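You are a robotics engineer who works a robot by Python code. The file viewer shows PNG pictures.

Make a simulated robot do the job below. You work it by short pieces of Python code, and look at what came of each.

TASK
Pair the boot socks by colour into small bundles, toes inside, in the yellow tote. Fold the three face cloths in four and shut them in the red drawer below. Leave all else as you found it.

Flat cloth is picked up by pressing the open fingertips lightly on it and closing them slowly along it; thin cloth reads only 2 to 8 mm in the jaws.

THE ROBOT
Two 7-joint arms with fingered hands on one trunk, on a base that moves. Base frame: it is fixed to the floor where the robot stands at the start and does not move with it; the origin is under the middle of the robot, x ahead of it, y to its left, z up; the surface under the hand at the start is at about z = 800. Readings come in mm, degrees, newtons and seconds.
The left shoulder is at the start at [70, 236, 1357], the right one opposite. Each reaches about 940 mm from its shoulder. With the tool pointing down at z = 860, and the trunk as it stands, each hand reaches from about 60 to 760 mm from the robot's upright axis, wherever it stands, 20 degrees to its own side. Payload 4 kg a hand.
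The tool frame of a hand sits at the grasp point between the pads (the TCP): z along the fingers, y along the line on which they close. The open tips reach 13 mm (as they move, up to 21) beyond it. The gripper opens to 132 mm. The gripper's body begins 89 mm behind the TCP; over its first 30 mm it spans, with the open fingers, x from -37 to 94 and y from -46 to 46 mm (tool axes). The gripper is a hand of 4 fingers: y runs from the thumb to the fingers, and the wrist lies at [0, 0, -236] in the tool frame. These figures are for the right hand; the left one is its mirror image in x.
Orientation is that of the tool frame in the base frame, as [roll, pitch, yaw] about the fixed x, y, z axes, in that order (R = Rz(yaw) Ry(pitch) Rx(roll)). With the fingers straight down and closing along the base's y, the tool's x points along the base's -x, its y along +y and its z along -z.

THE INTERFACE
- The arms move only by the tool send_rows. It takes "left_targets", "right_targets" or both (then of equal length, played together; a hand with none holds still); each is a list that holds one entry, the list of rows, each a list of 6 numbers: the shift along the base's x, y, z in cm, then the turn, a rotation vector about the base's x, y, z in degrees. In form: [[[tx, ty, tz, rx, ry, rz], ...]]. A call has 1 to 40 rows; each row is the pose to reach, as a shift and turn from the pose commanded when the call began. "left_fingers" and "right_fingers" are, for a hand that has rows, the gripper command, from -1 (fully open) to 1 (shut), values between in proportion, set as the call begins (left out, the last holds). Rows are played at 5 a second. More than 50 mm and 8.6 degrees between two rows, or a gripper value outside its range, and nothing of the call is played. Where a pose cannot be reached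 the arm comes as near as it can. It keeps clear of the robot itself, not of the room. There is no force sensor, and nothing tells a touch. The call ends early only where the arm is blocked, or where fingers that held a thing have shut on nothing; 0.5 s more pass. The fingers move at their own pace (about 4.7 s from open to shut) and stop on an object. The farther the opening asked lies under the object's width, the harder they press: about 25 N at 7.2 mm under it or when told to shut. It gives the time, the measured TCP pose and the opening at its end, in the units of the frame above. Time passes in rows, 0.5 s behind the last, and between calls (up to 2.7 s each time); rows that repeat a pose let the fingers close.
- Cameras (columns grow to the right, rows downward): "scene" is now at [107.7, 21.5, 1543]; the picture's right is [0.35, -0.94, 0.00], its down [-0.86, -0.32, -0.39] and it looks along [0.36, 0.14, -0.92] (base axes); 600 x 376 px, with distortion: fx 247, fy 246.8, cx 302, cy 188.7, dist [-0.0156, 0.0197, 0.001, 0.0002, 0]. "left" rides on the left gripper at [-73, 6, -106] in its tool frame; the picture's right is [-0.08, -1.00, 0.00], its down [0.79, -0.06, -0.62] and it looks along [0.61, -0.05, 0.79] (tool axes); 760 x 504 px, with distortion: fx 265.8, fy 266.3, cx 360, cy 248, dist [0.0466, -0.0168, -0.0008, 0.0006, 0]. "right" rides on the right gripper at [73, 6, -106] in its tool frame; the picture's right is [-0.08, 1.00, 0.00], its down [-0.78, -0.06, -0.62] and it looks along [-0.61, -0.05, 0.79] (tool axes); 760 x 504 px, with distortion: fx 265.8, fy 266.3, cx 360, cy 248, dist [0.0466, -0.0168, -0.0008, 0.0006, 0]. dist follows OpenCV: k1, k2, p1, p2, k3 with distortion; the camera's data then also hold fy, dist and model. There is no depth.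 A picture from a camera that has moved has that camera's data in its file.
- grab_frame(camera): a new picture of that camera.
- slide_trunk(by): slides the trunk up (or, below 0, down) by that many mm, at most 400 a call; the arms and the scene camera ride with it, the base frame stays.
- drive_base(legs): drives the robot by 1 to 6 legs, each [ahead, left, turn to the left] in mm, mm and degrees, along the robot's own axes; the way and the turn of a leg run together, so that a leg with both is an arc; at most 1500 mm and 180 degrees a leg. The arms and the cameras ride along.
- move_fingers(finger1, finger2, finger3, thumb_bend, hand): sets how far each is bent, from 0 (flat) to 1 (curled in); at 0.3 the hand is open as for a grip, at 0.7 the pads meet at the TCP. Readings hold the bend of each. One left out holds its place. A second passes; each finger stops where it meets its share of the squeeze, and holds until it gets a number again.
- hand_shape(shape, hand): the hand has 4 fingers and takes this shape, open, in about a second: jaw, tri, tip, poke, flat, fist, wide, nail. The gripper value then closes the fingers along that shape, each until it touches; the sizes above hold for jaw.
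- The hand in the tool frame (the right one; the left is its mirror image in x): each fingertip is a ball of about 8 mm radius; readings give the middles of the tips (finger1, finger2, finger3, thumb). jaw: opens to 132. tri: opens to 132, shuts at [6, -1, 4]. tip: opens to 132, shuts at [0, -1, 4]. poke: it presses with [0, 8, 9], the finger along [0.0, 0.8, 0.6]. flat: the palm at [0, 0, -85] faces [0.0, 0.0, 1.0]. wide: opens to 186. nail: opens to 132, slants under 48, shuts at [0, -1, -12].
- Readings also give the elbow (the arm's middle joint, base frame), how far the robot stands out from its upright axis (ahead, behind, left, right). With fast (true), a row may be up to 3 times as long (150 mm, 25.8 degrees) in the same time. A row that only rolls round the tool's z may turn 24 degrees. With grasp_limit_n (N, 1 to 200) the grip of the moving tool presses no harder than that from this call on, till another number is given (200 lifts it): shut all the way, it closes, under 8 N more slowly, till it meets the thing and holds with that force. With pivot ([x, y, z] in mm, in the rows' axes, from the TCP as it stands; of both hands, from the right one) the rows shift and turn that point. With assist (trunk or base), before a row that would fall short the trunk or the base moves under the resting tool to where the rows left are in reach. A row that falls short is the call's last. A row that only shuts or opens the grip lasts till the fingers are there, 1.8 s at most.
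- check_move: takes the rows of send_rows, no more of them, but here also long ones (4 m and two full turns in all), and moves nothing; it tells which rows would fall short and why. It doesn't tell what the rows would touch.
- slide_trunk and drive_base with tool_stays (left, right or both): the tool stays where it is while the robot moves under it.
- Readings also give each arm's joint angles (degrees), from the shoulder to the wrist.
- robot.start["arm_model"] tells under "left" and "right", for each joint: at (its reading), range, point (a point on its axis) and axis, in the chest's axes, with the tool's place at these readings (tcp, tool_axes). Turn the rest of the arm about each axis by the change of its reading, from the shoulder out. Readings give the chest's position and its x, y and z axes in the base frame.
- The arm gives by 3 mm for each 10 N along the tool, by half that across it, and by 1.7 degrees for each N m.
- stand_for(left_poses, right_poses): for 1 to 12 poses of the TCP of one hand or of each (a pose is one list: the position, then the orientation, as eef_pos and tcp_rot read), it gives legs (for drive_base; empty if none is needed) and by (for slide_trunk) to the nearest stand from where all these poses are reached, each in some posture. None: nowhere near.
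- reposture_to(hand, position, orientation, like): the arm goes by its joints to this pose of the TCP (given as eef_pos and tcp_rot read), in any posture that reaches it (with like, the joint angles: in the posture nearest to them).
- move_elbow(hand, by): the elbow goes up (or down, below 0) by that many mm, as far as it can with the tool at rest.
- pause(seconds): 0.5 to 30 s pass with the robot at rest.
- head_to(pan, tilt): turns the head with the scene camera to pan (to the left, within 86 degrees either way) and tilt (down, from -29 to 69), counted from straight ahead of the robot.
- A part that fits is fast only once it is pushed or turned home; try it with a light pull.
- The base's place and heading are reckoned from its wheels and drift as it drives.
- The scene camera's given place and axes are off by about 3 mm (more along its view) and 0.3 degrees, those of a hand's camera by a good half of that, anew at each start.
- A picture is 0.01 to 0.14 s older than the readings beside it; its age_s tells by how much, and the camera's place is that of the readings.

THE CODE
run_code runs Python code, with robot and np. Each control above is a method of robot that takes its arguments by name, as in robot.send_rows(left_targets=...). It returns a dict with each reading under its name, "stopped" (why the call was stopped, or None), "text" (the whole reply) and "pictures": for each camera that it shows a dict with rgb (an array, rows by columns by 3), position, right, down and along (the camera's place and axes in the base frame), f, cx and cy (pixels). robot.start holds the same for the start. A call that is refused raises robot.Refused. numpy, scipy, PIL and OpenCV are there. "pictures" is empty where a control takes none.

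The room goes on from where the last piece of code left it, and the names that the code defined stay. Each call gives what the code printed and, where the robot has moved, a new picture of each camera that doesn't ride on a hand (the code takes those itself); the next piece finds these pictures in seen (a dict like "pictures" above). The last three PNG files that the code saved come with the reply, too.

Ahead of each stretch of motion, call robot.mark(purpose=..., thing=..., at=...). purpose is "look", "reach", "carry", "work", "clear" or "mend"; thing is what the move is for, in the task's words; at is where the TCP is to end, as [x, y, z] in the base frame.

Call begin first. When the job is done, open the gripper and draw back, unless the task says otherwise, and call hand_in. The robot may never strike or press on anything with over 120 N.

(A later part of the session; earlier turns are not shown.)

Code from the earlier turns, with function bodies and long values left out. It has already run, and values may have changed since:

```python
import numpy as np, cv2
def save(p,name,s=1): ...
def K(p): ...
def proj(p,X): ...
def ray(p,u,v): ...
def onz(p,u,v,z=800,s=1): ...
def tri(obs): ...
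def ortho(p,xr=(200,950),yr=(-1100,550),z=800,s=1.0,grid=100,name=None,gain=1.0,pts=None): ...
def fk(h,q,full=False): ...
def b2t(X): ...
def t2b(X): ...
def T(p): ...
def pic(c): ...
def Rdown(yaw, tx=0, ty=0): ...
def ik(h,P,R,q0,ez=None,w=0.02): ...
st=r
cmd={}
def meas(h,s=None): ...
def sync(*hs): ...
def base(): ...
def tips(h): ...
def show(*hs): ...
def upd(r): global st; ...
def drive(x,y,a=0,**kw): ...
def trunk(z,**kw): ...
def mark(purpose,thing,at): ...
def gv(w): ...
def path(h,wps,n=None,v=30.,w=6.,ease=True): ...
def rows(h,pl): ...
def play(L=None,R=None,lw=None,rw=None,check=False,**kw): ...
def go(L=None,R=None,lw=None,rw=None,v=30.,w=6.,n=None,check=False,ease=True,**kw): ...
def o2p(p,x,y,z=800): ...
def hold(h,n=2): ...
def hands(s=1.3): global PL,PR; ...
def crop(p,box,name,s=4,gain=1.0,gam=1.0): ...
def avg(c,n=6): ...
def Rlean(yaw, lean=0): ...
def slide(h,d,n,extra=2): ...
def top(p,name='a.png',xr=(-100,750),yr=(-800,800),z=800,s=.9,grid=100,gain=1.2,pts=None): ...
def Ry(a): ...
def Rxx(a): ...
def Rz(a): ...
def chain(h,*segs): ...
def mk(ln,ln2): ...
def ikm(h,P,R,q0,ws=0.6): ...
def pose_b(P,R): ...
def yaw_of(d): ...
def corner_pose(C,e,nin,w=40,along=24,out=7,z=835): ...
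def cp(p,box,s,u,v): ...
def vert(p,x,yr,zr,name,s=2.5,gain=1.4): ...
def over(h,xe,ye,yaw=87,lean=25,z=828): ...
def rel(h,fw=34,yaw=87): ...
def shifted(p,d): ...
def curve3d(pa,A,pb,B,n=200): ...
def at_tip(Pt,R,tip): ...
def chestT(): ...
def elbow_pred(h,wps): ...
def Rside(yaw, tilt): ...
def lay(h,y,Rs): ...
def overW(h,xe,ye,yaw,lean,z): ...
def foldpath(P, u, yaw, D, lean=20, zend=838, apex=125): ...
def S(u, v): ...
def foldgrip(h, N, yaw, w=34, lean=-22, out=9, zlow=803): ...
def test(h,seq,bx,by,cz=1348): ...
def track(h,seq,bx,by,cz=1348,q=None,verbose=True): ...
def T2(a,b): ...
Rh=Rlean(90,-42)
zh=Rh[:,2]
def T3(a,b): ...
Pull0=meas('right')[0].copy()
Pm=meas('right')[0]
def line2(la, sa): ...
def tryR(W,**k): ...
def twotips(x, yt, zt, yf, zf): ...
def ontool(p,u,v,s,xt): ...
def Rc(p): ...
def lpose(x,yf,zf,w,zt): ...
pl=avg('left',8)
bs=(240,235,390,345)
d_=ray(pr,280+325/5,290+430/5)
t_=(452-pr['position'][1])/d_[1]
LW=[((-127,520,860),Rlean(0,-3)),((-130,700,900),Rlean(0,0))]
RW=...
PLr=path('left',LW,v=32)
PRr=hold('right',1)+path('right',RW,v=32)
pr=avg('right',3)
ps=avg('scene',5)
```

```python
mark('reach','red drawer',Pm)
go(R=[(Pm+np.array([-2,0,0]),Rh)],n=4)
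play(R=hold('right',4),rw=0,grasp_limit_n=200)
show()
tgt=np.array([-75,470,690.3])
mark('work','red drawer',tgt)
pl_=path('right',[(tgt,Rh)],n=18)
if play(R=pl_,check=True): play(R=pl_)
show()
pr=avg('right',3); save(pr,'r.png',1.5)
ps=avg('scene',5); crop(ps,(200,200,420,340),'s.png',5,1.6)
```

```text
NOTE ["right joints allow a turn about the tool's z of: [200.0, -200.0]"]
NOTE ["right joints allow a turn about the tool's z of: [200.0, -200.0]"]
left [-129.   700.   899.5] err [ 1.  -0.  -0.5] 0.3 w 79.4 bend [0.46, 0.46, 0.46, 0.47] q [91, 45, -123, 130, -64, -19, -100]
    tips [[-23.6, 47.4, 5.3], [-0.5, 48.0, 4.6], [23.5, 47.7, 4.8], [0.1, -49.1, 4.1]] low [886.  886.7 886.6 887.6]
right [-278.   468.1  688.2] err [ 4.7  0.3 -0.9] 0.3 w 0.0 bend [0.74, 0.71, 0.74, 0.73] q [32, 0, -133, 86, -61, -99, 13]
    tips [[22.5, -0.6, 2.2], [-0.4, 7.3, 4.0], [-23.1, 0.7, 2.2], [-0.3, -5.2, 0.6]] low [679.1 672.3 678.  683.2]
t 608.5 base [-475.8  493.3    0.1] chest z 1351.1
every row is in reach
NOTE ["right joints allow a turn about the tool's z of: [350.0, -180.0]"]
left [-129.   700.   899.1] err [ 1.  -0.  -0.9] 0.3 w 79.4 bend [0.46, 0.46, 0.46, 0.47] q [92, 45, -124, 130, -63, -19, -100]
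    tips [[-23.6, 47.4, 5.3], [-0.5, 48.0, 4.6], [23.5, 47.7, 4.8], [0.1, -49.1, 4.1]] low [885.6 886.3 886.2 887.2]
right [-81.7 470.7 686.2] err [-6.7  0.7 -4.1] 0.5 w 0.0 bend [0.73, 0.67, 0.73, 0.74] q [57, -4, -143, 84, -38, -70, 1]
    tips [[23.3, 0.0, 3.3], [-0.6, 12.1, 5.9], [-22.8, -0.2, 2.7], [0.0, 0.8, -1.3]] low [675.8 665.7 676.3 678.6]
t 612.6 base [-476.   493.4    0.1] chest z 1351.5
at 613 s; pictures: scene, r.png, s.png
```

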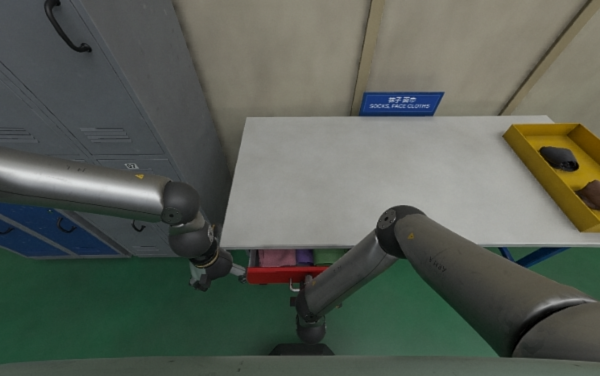

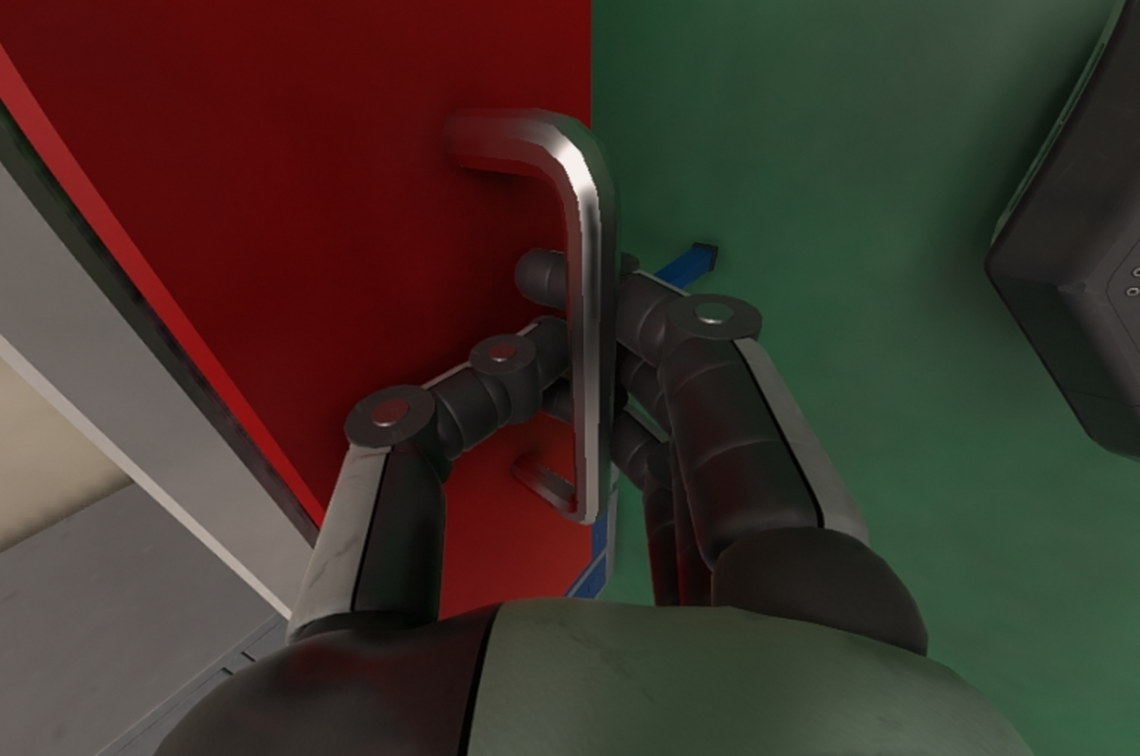

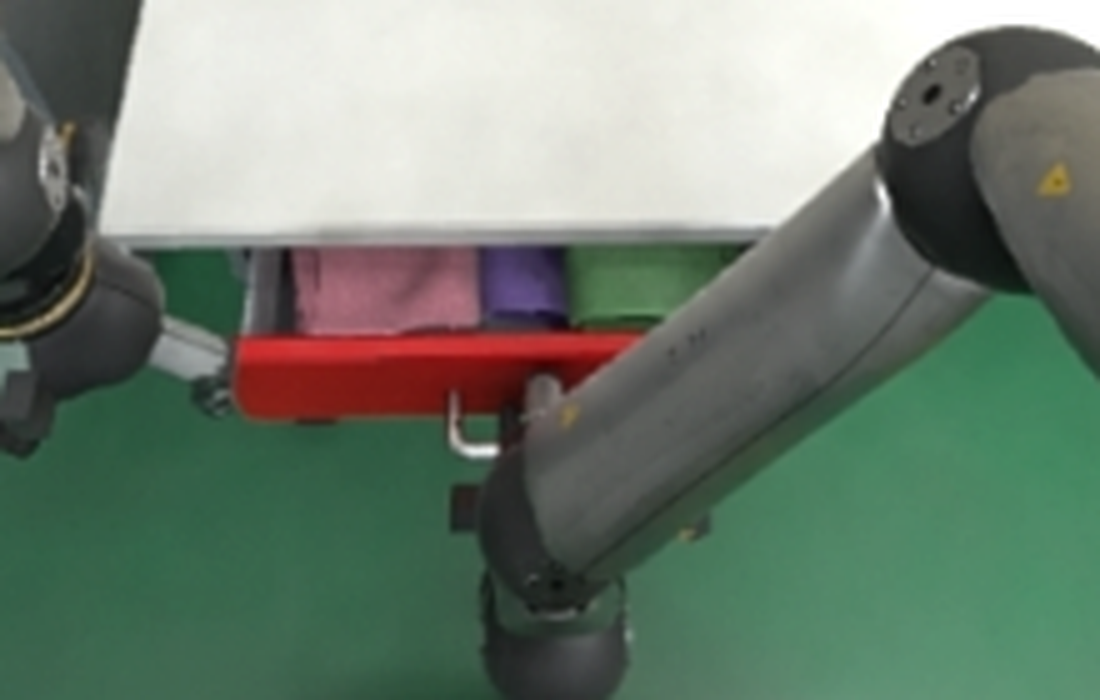

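```python
bar=onz(pr,593,330,697,1.5); print('bar',bar)
rem=-51-bar[0]; print('remaining',rem)
x0=cmd['right'][0][0]
tgt=np.array([x0+rem+1,470,690.0]); print(tgt)
mark('work','red drawer',tgt)
go(R=[(tgt,Rh)],n=9)
show()
pr=avg('right',3); save(pr,'r.png',1.5)
ps=avg('scene',5); crop(ps,(200,200,420,340),'s.png',5,1.6)
```

```text
bar [-109.8  447.   697. ]
remaining 58.781392174097434
[-15.2 470.  690. ]
NOTE ["right joints allow a turn about the tool's z of: [350.0, -170.0]"]
left [-128.9  699.8  899.1] err [ 1.1 -0.2 -0.9] 0.3 w 79.4 bend [0.46, 0.46, 0.46, 0.47] q [92, 45, -124, 130, -63, -19, -100]
    tips [[-23.6, 47.4, 5.3], [-0.5, 48.0, 4.6], [23.5, 47.7, 4.8], [0.1, -49.1, 4.1]] low [885.6 886.4 886.3 887.1]
right [-21.6 471.6 685.8] err [-6.4  1.6 -4.2] 0.2 w 0.0 bend [0.74, 0.67, 0.74, 0.74] q [59, 0, -139, 79, -25, -64, -17]
    tips [[23.3, 0.0, 3.3], [-0.6, 12.1, 5.9], [-22.8, -0.2, 2.7], [0.0, 0.8, -1.3]] low [675.4 665.3 675.9 678.2]
t 614.7 base [-476.   493.4    0.1] chest z 1351.6
at 615 s; pictures: scene, r.png, s.png
```

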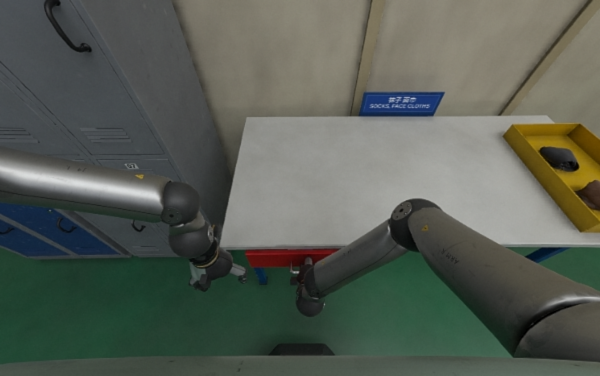

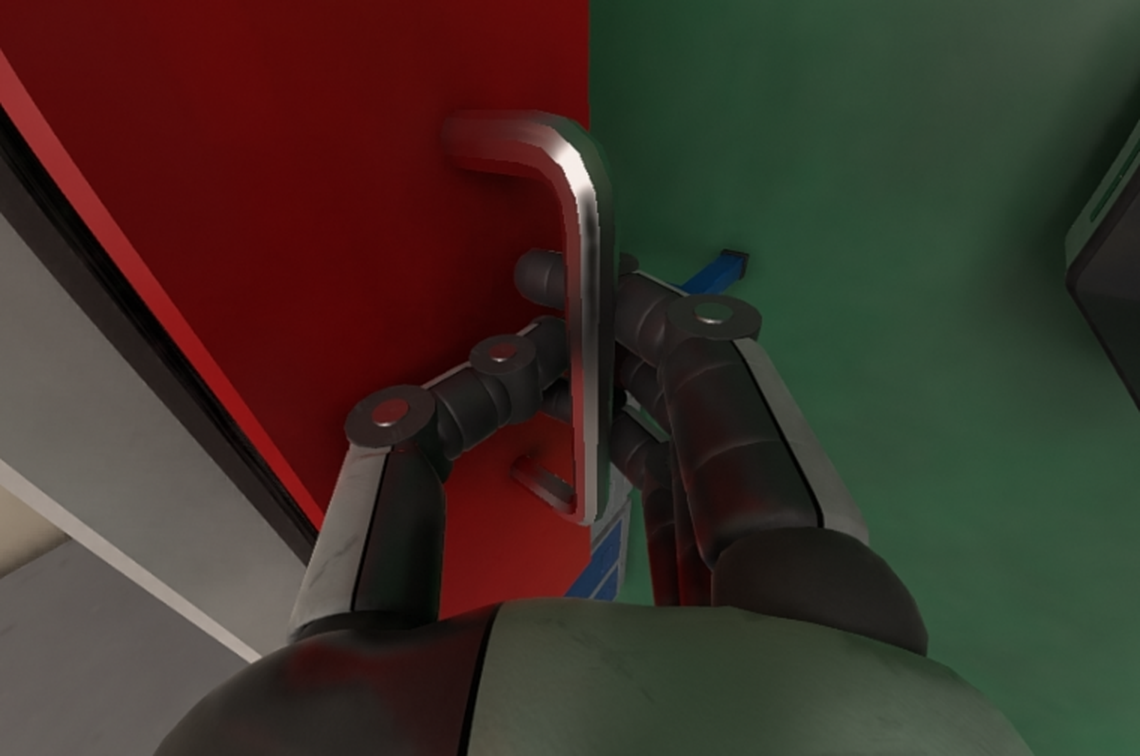

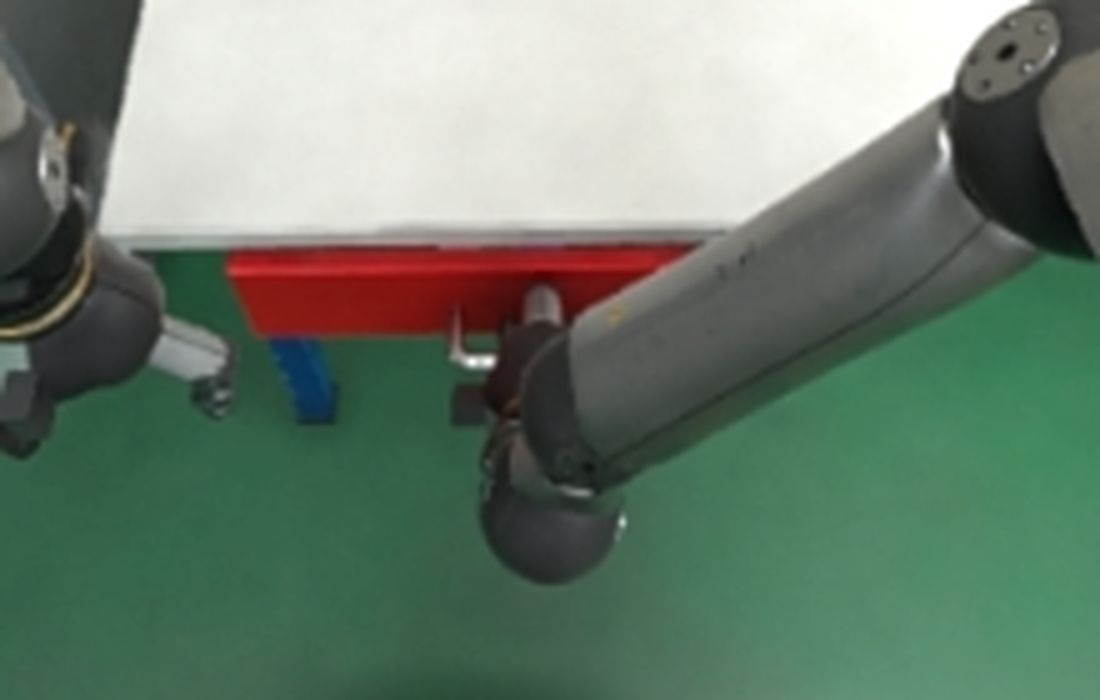

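```python
m0=meas('right')[0]
tgt=cmd['right'][0]+np.array([4,0,0])
mark('work','red drawer',tgt)
go(R=[(tgt,Rh)],n=2)
m1=meas('right')[0]; print('moved',m1-m0,'err',m1-tgt)
pr2=avg('right',3); print('bar',onz(pr2,593,330,697,1.5)); save(pr2,'r.png',1.5)
print(st['right_fingertips'])
```

```text
NOTE ["right joints allow a turn about the tool's z of: [350.0, -170.0]"]
moved [ 0.3  0.2 -0.1] err [-10.1   1.8  -4.3]
bar [-50.  447.8 697. ]
[[23.3, 0.0, 3.3], [-0.6, 12.1, 5.9], [-22.8, -0.2, 2.7], [-0.4, 1.3, -1.1]]
at 615 s; pictures: scene, r.png
```

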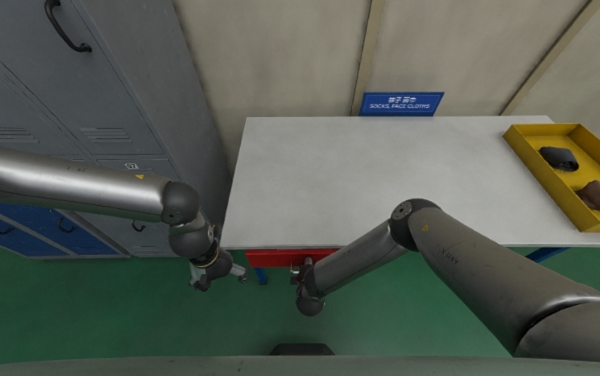

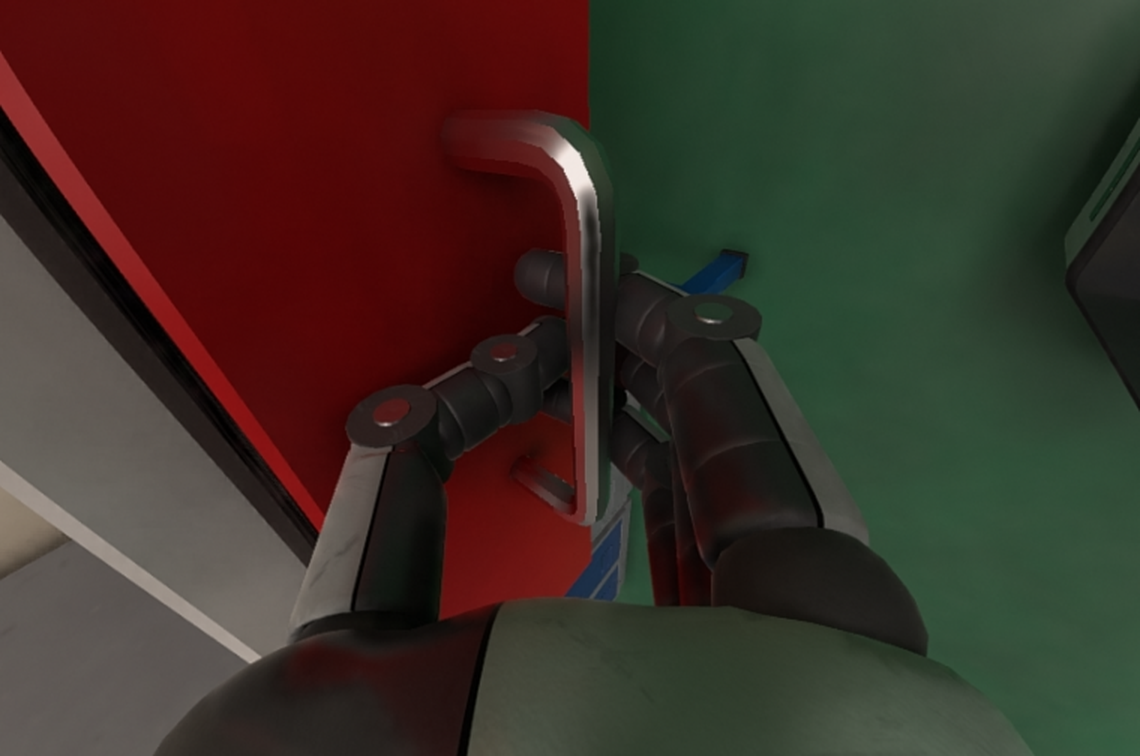

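```python
Pq=np.array([-41,470.5,689.0])
W=[(Pq-zh*48,Rh),((-125,440,785),Rlean(90,-32)),((-165,330,860),Rlean(85,-12))]
mark('clear','red drawer',W[-1][0])
p1=path('right',[(Pq,Rh)],n=3); p1+=[p1[-1]]*2
cm=cmd['right']; cmd['right']=p1[-1]; p2=path('right',W,v=26); cmd['right']=cm
if play(R=p1+p2,check=True):
    play(R=p1,rw=34)
    print(st['right_width'],meas('right')[0])
    if st['right_width']>24:
        play(R=path('right',W,v=26))
show()
ps=avg('scene',6); save(ps,'s.png',2)
pr=avg('right',3); save(pr,'r.png',1.4)
pl=avg('left',3); save(pl,'l.png',1.4)
```

```text
every row is in reach
NOTE ["right joints allow a turn about the tool's z of: [350.0, -170.0]"]
36.8 [-42.6 471.3 688.1]
NOTE ["right joints allow a turn about the tool's z of: [320.0, -20.0]"]
left [-128.9  699.3  899.2] err [ 1.1 -0.7 -0.8] 0.3 w 79.4 bend [0.46, 0.46, 0.46, 0.47] q [92, 45, -124, 129, -63, -19, -100]
    tips [[-23.6, 47.4, 5.3], [-0.5, 48.0, 4.6], [23.5, 47.7, 4.8], [0.1, -49.1, 4.1]] low [885.7 886.5 886.4 887.2]
right [-164.2  329.8  859.8] err [ 0.8 -0.2 -0.2] 0.2 w 34.3 bend [0.6, 0.6, 0.6, 0.59] q [-28, -6, 1, 133, -58, -96, -122]
    tips [[22.8, 24.4, 5.5], [-0.4, 24.6, 5.6], [-22.9, 24.9, 5.2], [0.1, -28.0, 3.7]] low [841.4 841.2 841.6 854. ]
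t 620.1 base [-475.9  493.3    0.1] chest z 1350.6
at 620 s; pictures: scene, s.png, r.png, l.png
```

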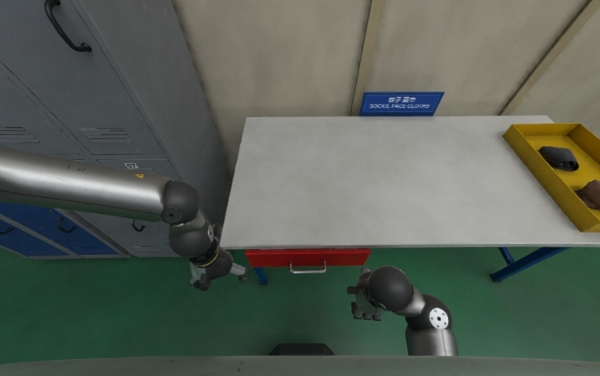

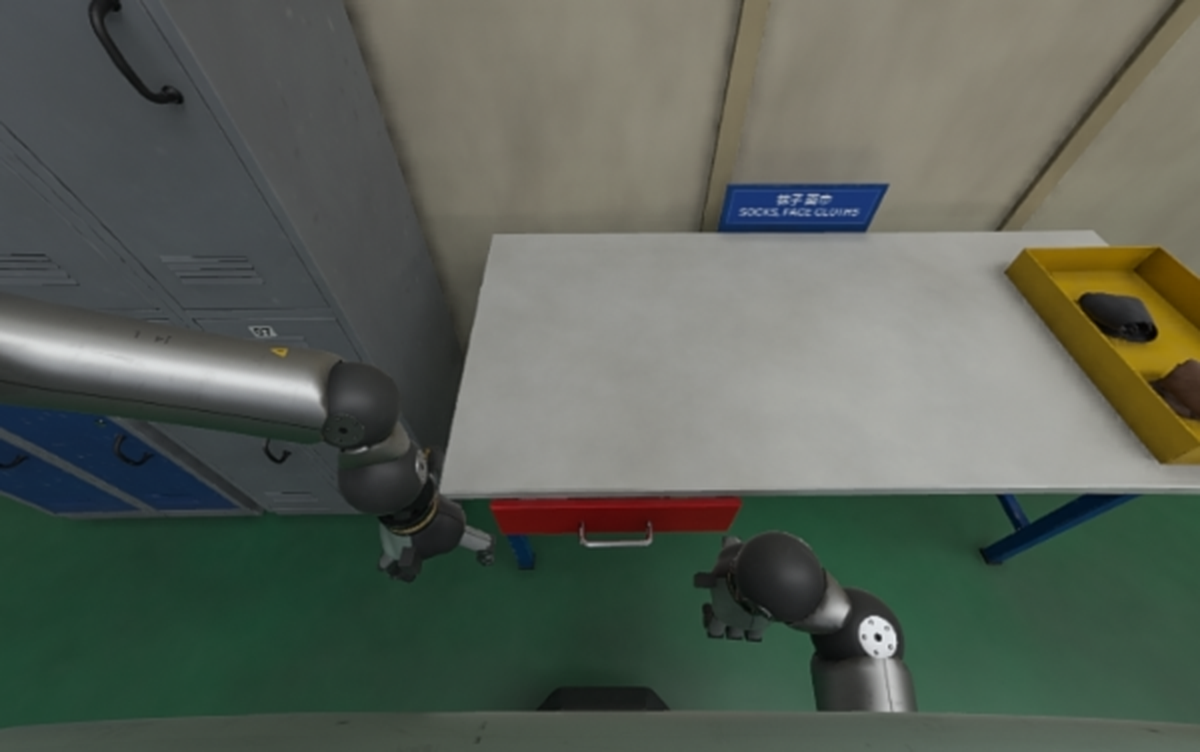

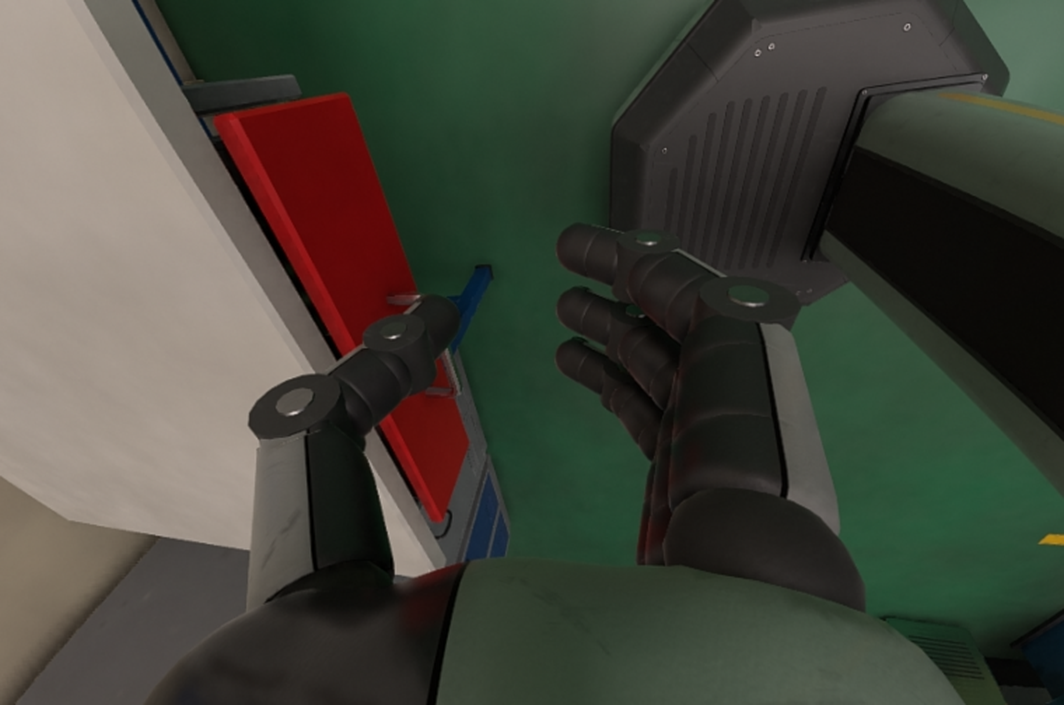

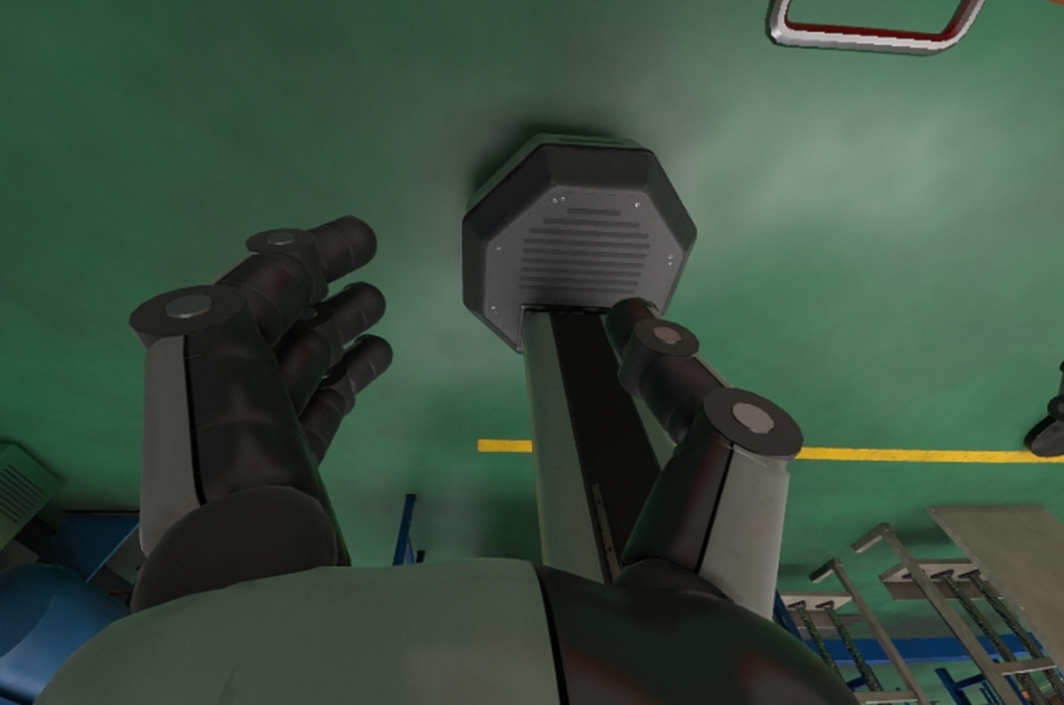

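```python
mark('clear','red drawer',cmd['right'][0])
play(R=hold('right',1),rw=85)
ps=avg('scene',10); crop(ps,(200,200,420,340),'s.png',5,1.6); crop(ps,(490,110,600,240),'t.png',7,1.8)
print('handle',onz(ps,617,544,697,2), st['right_width'])
```

```text
NOTE ["right joints allow a turn about the tool's z of: [320.0, -20.0]"]
handle [-45.5 468.8 697. ] 83.3
at 621 s; pictures: scene, s.png, t.png
```

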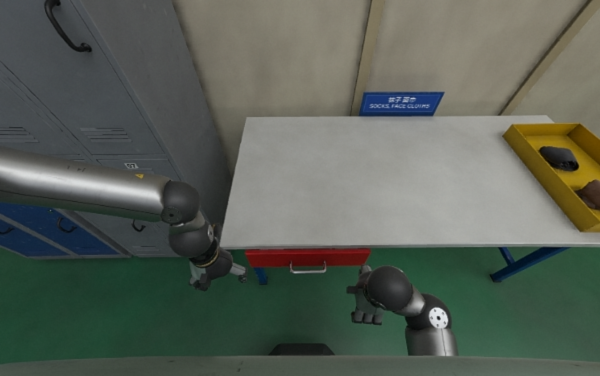

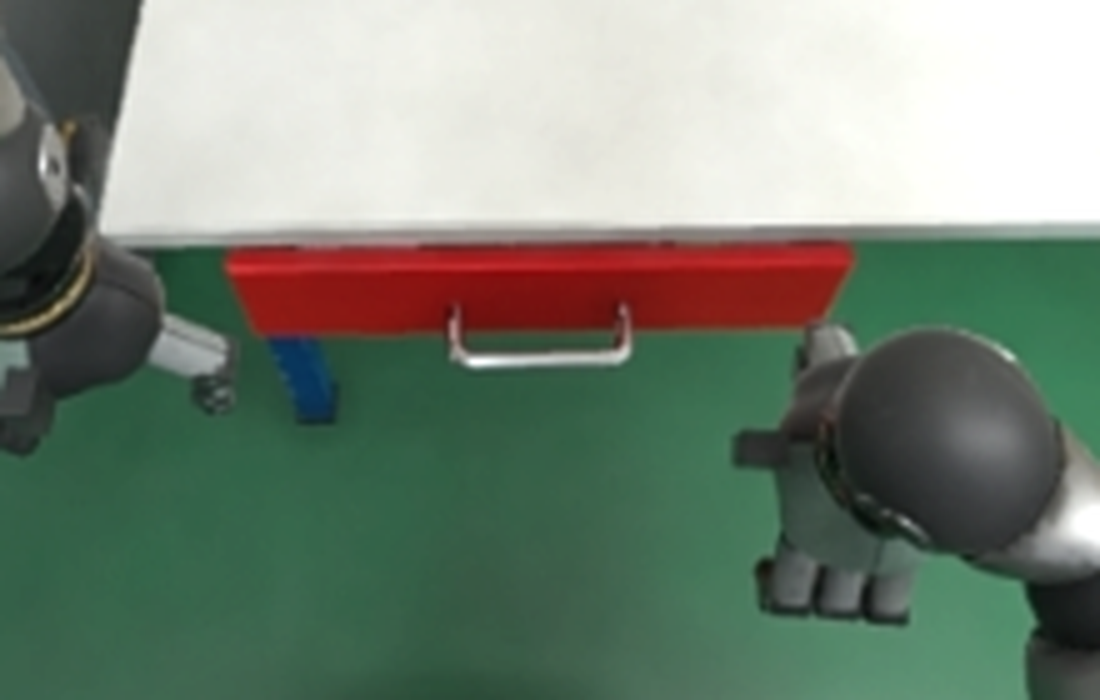

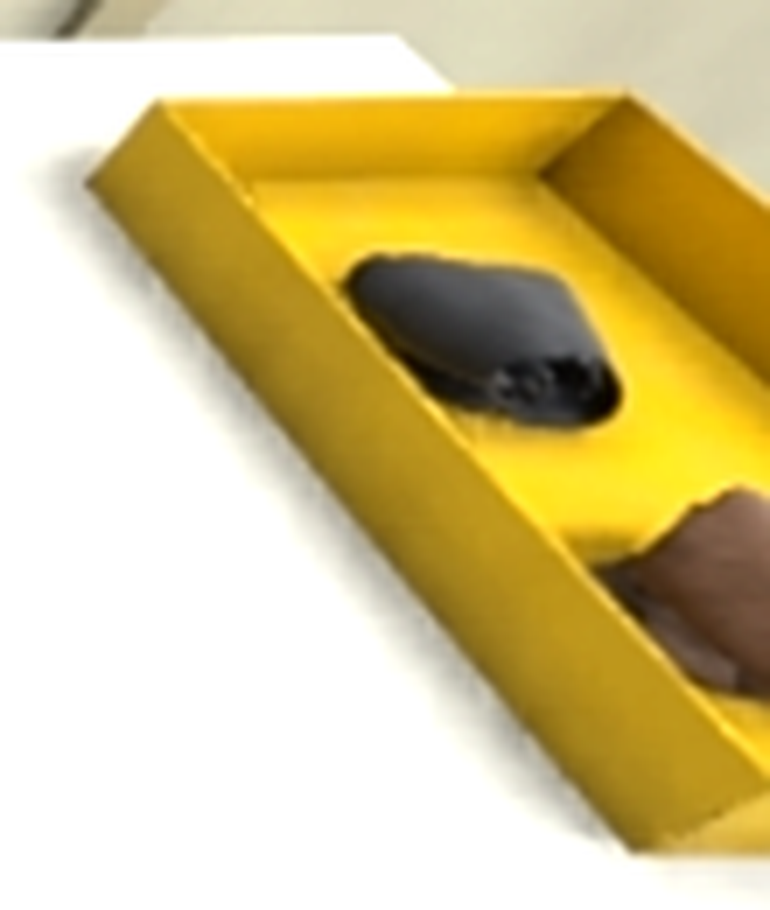

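Request:
hand_in()

```text
Handed in.
```

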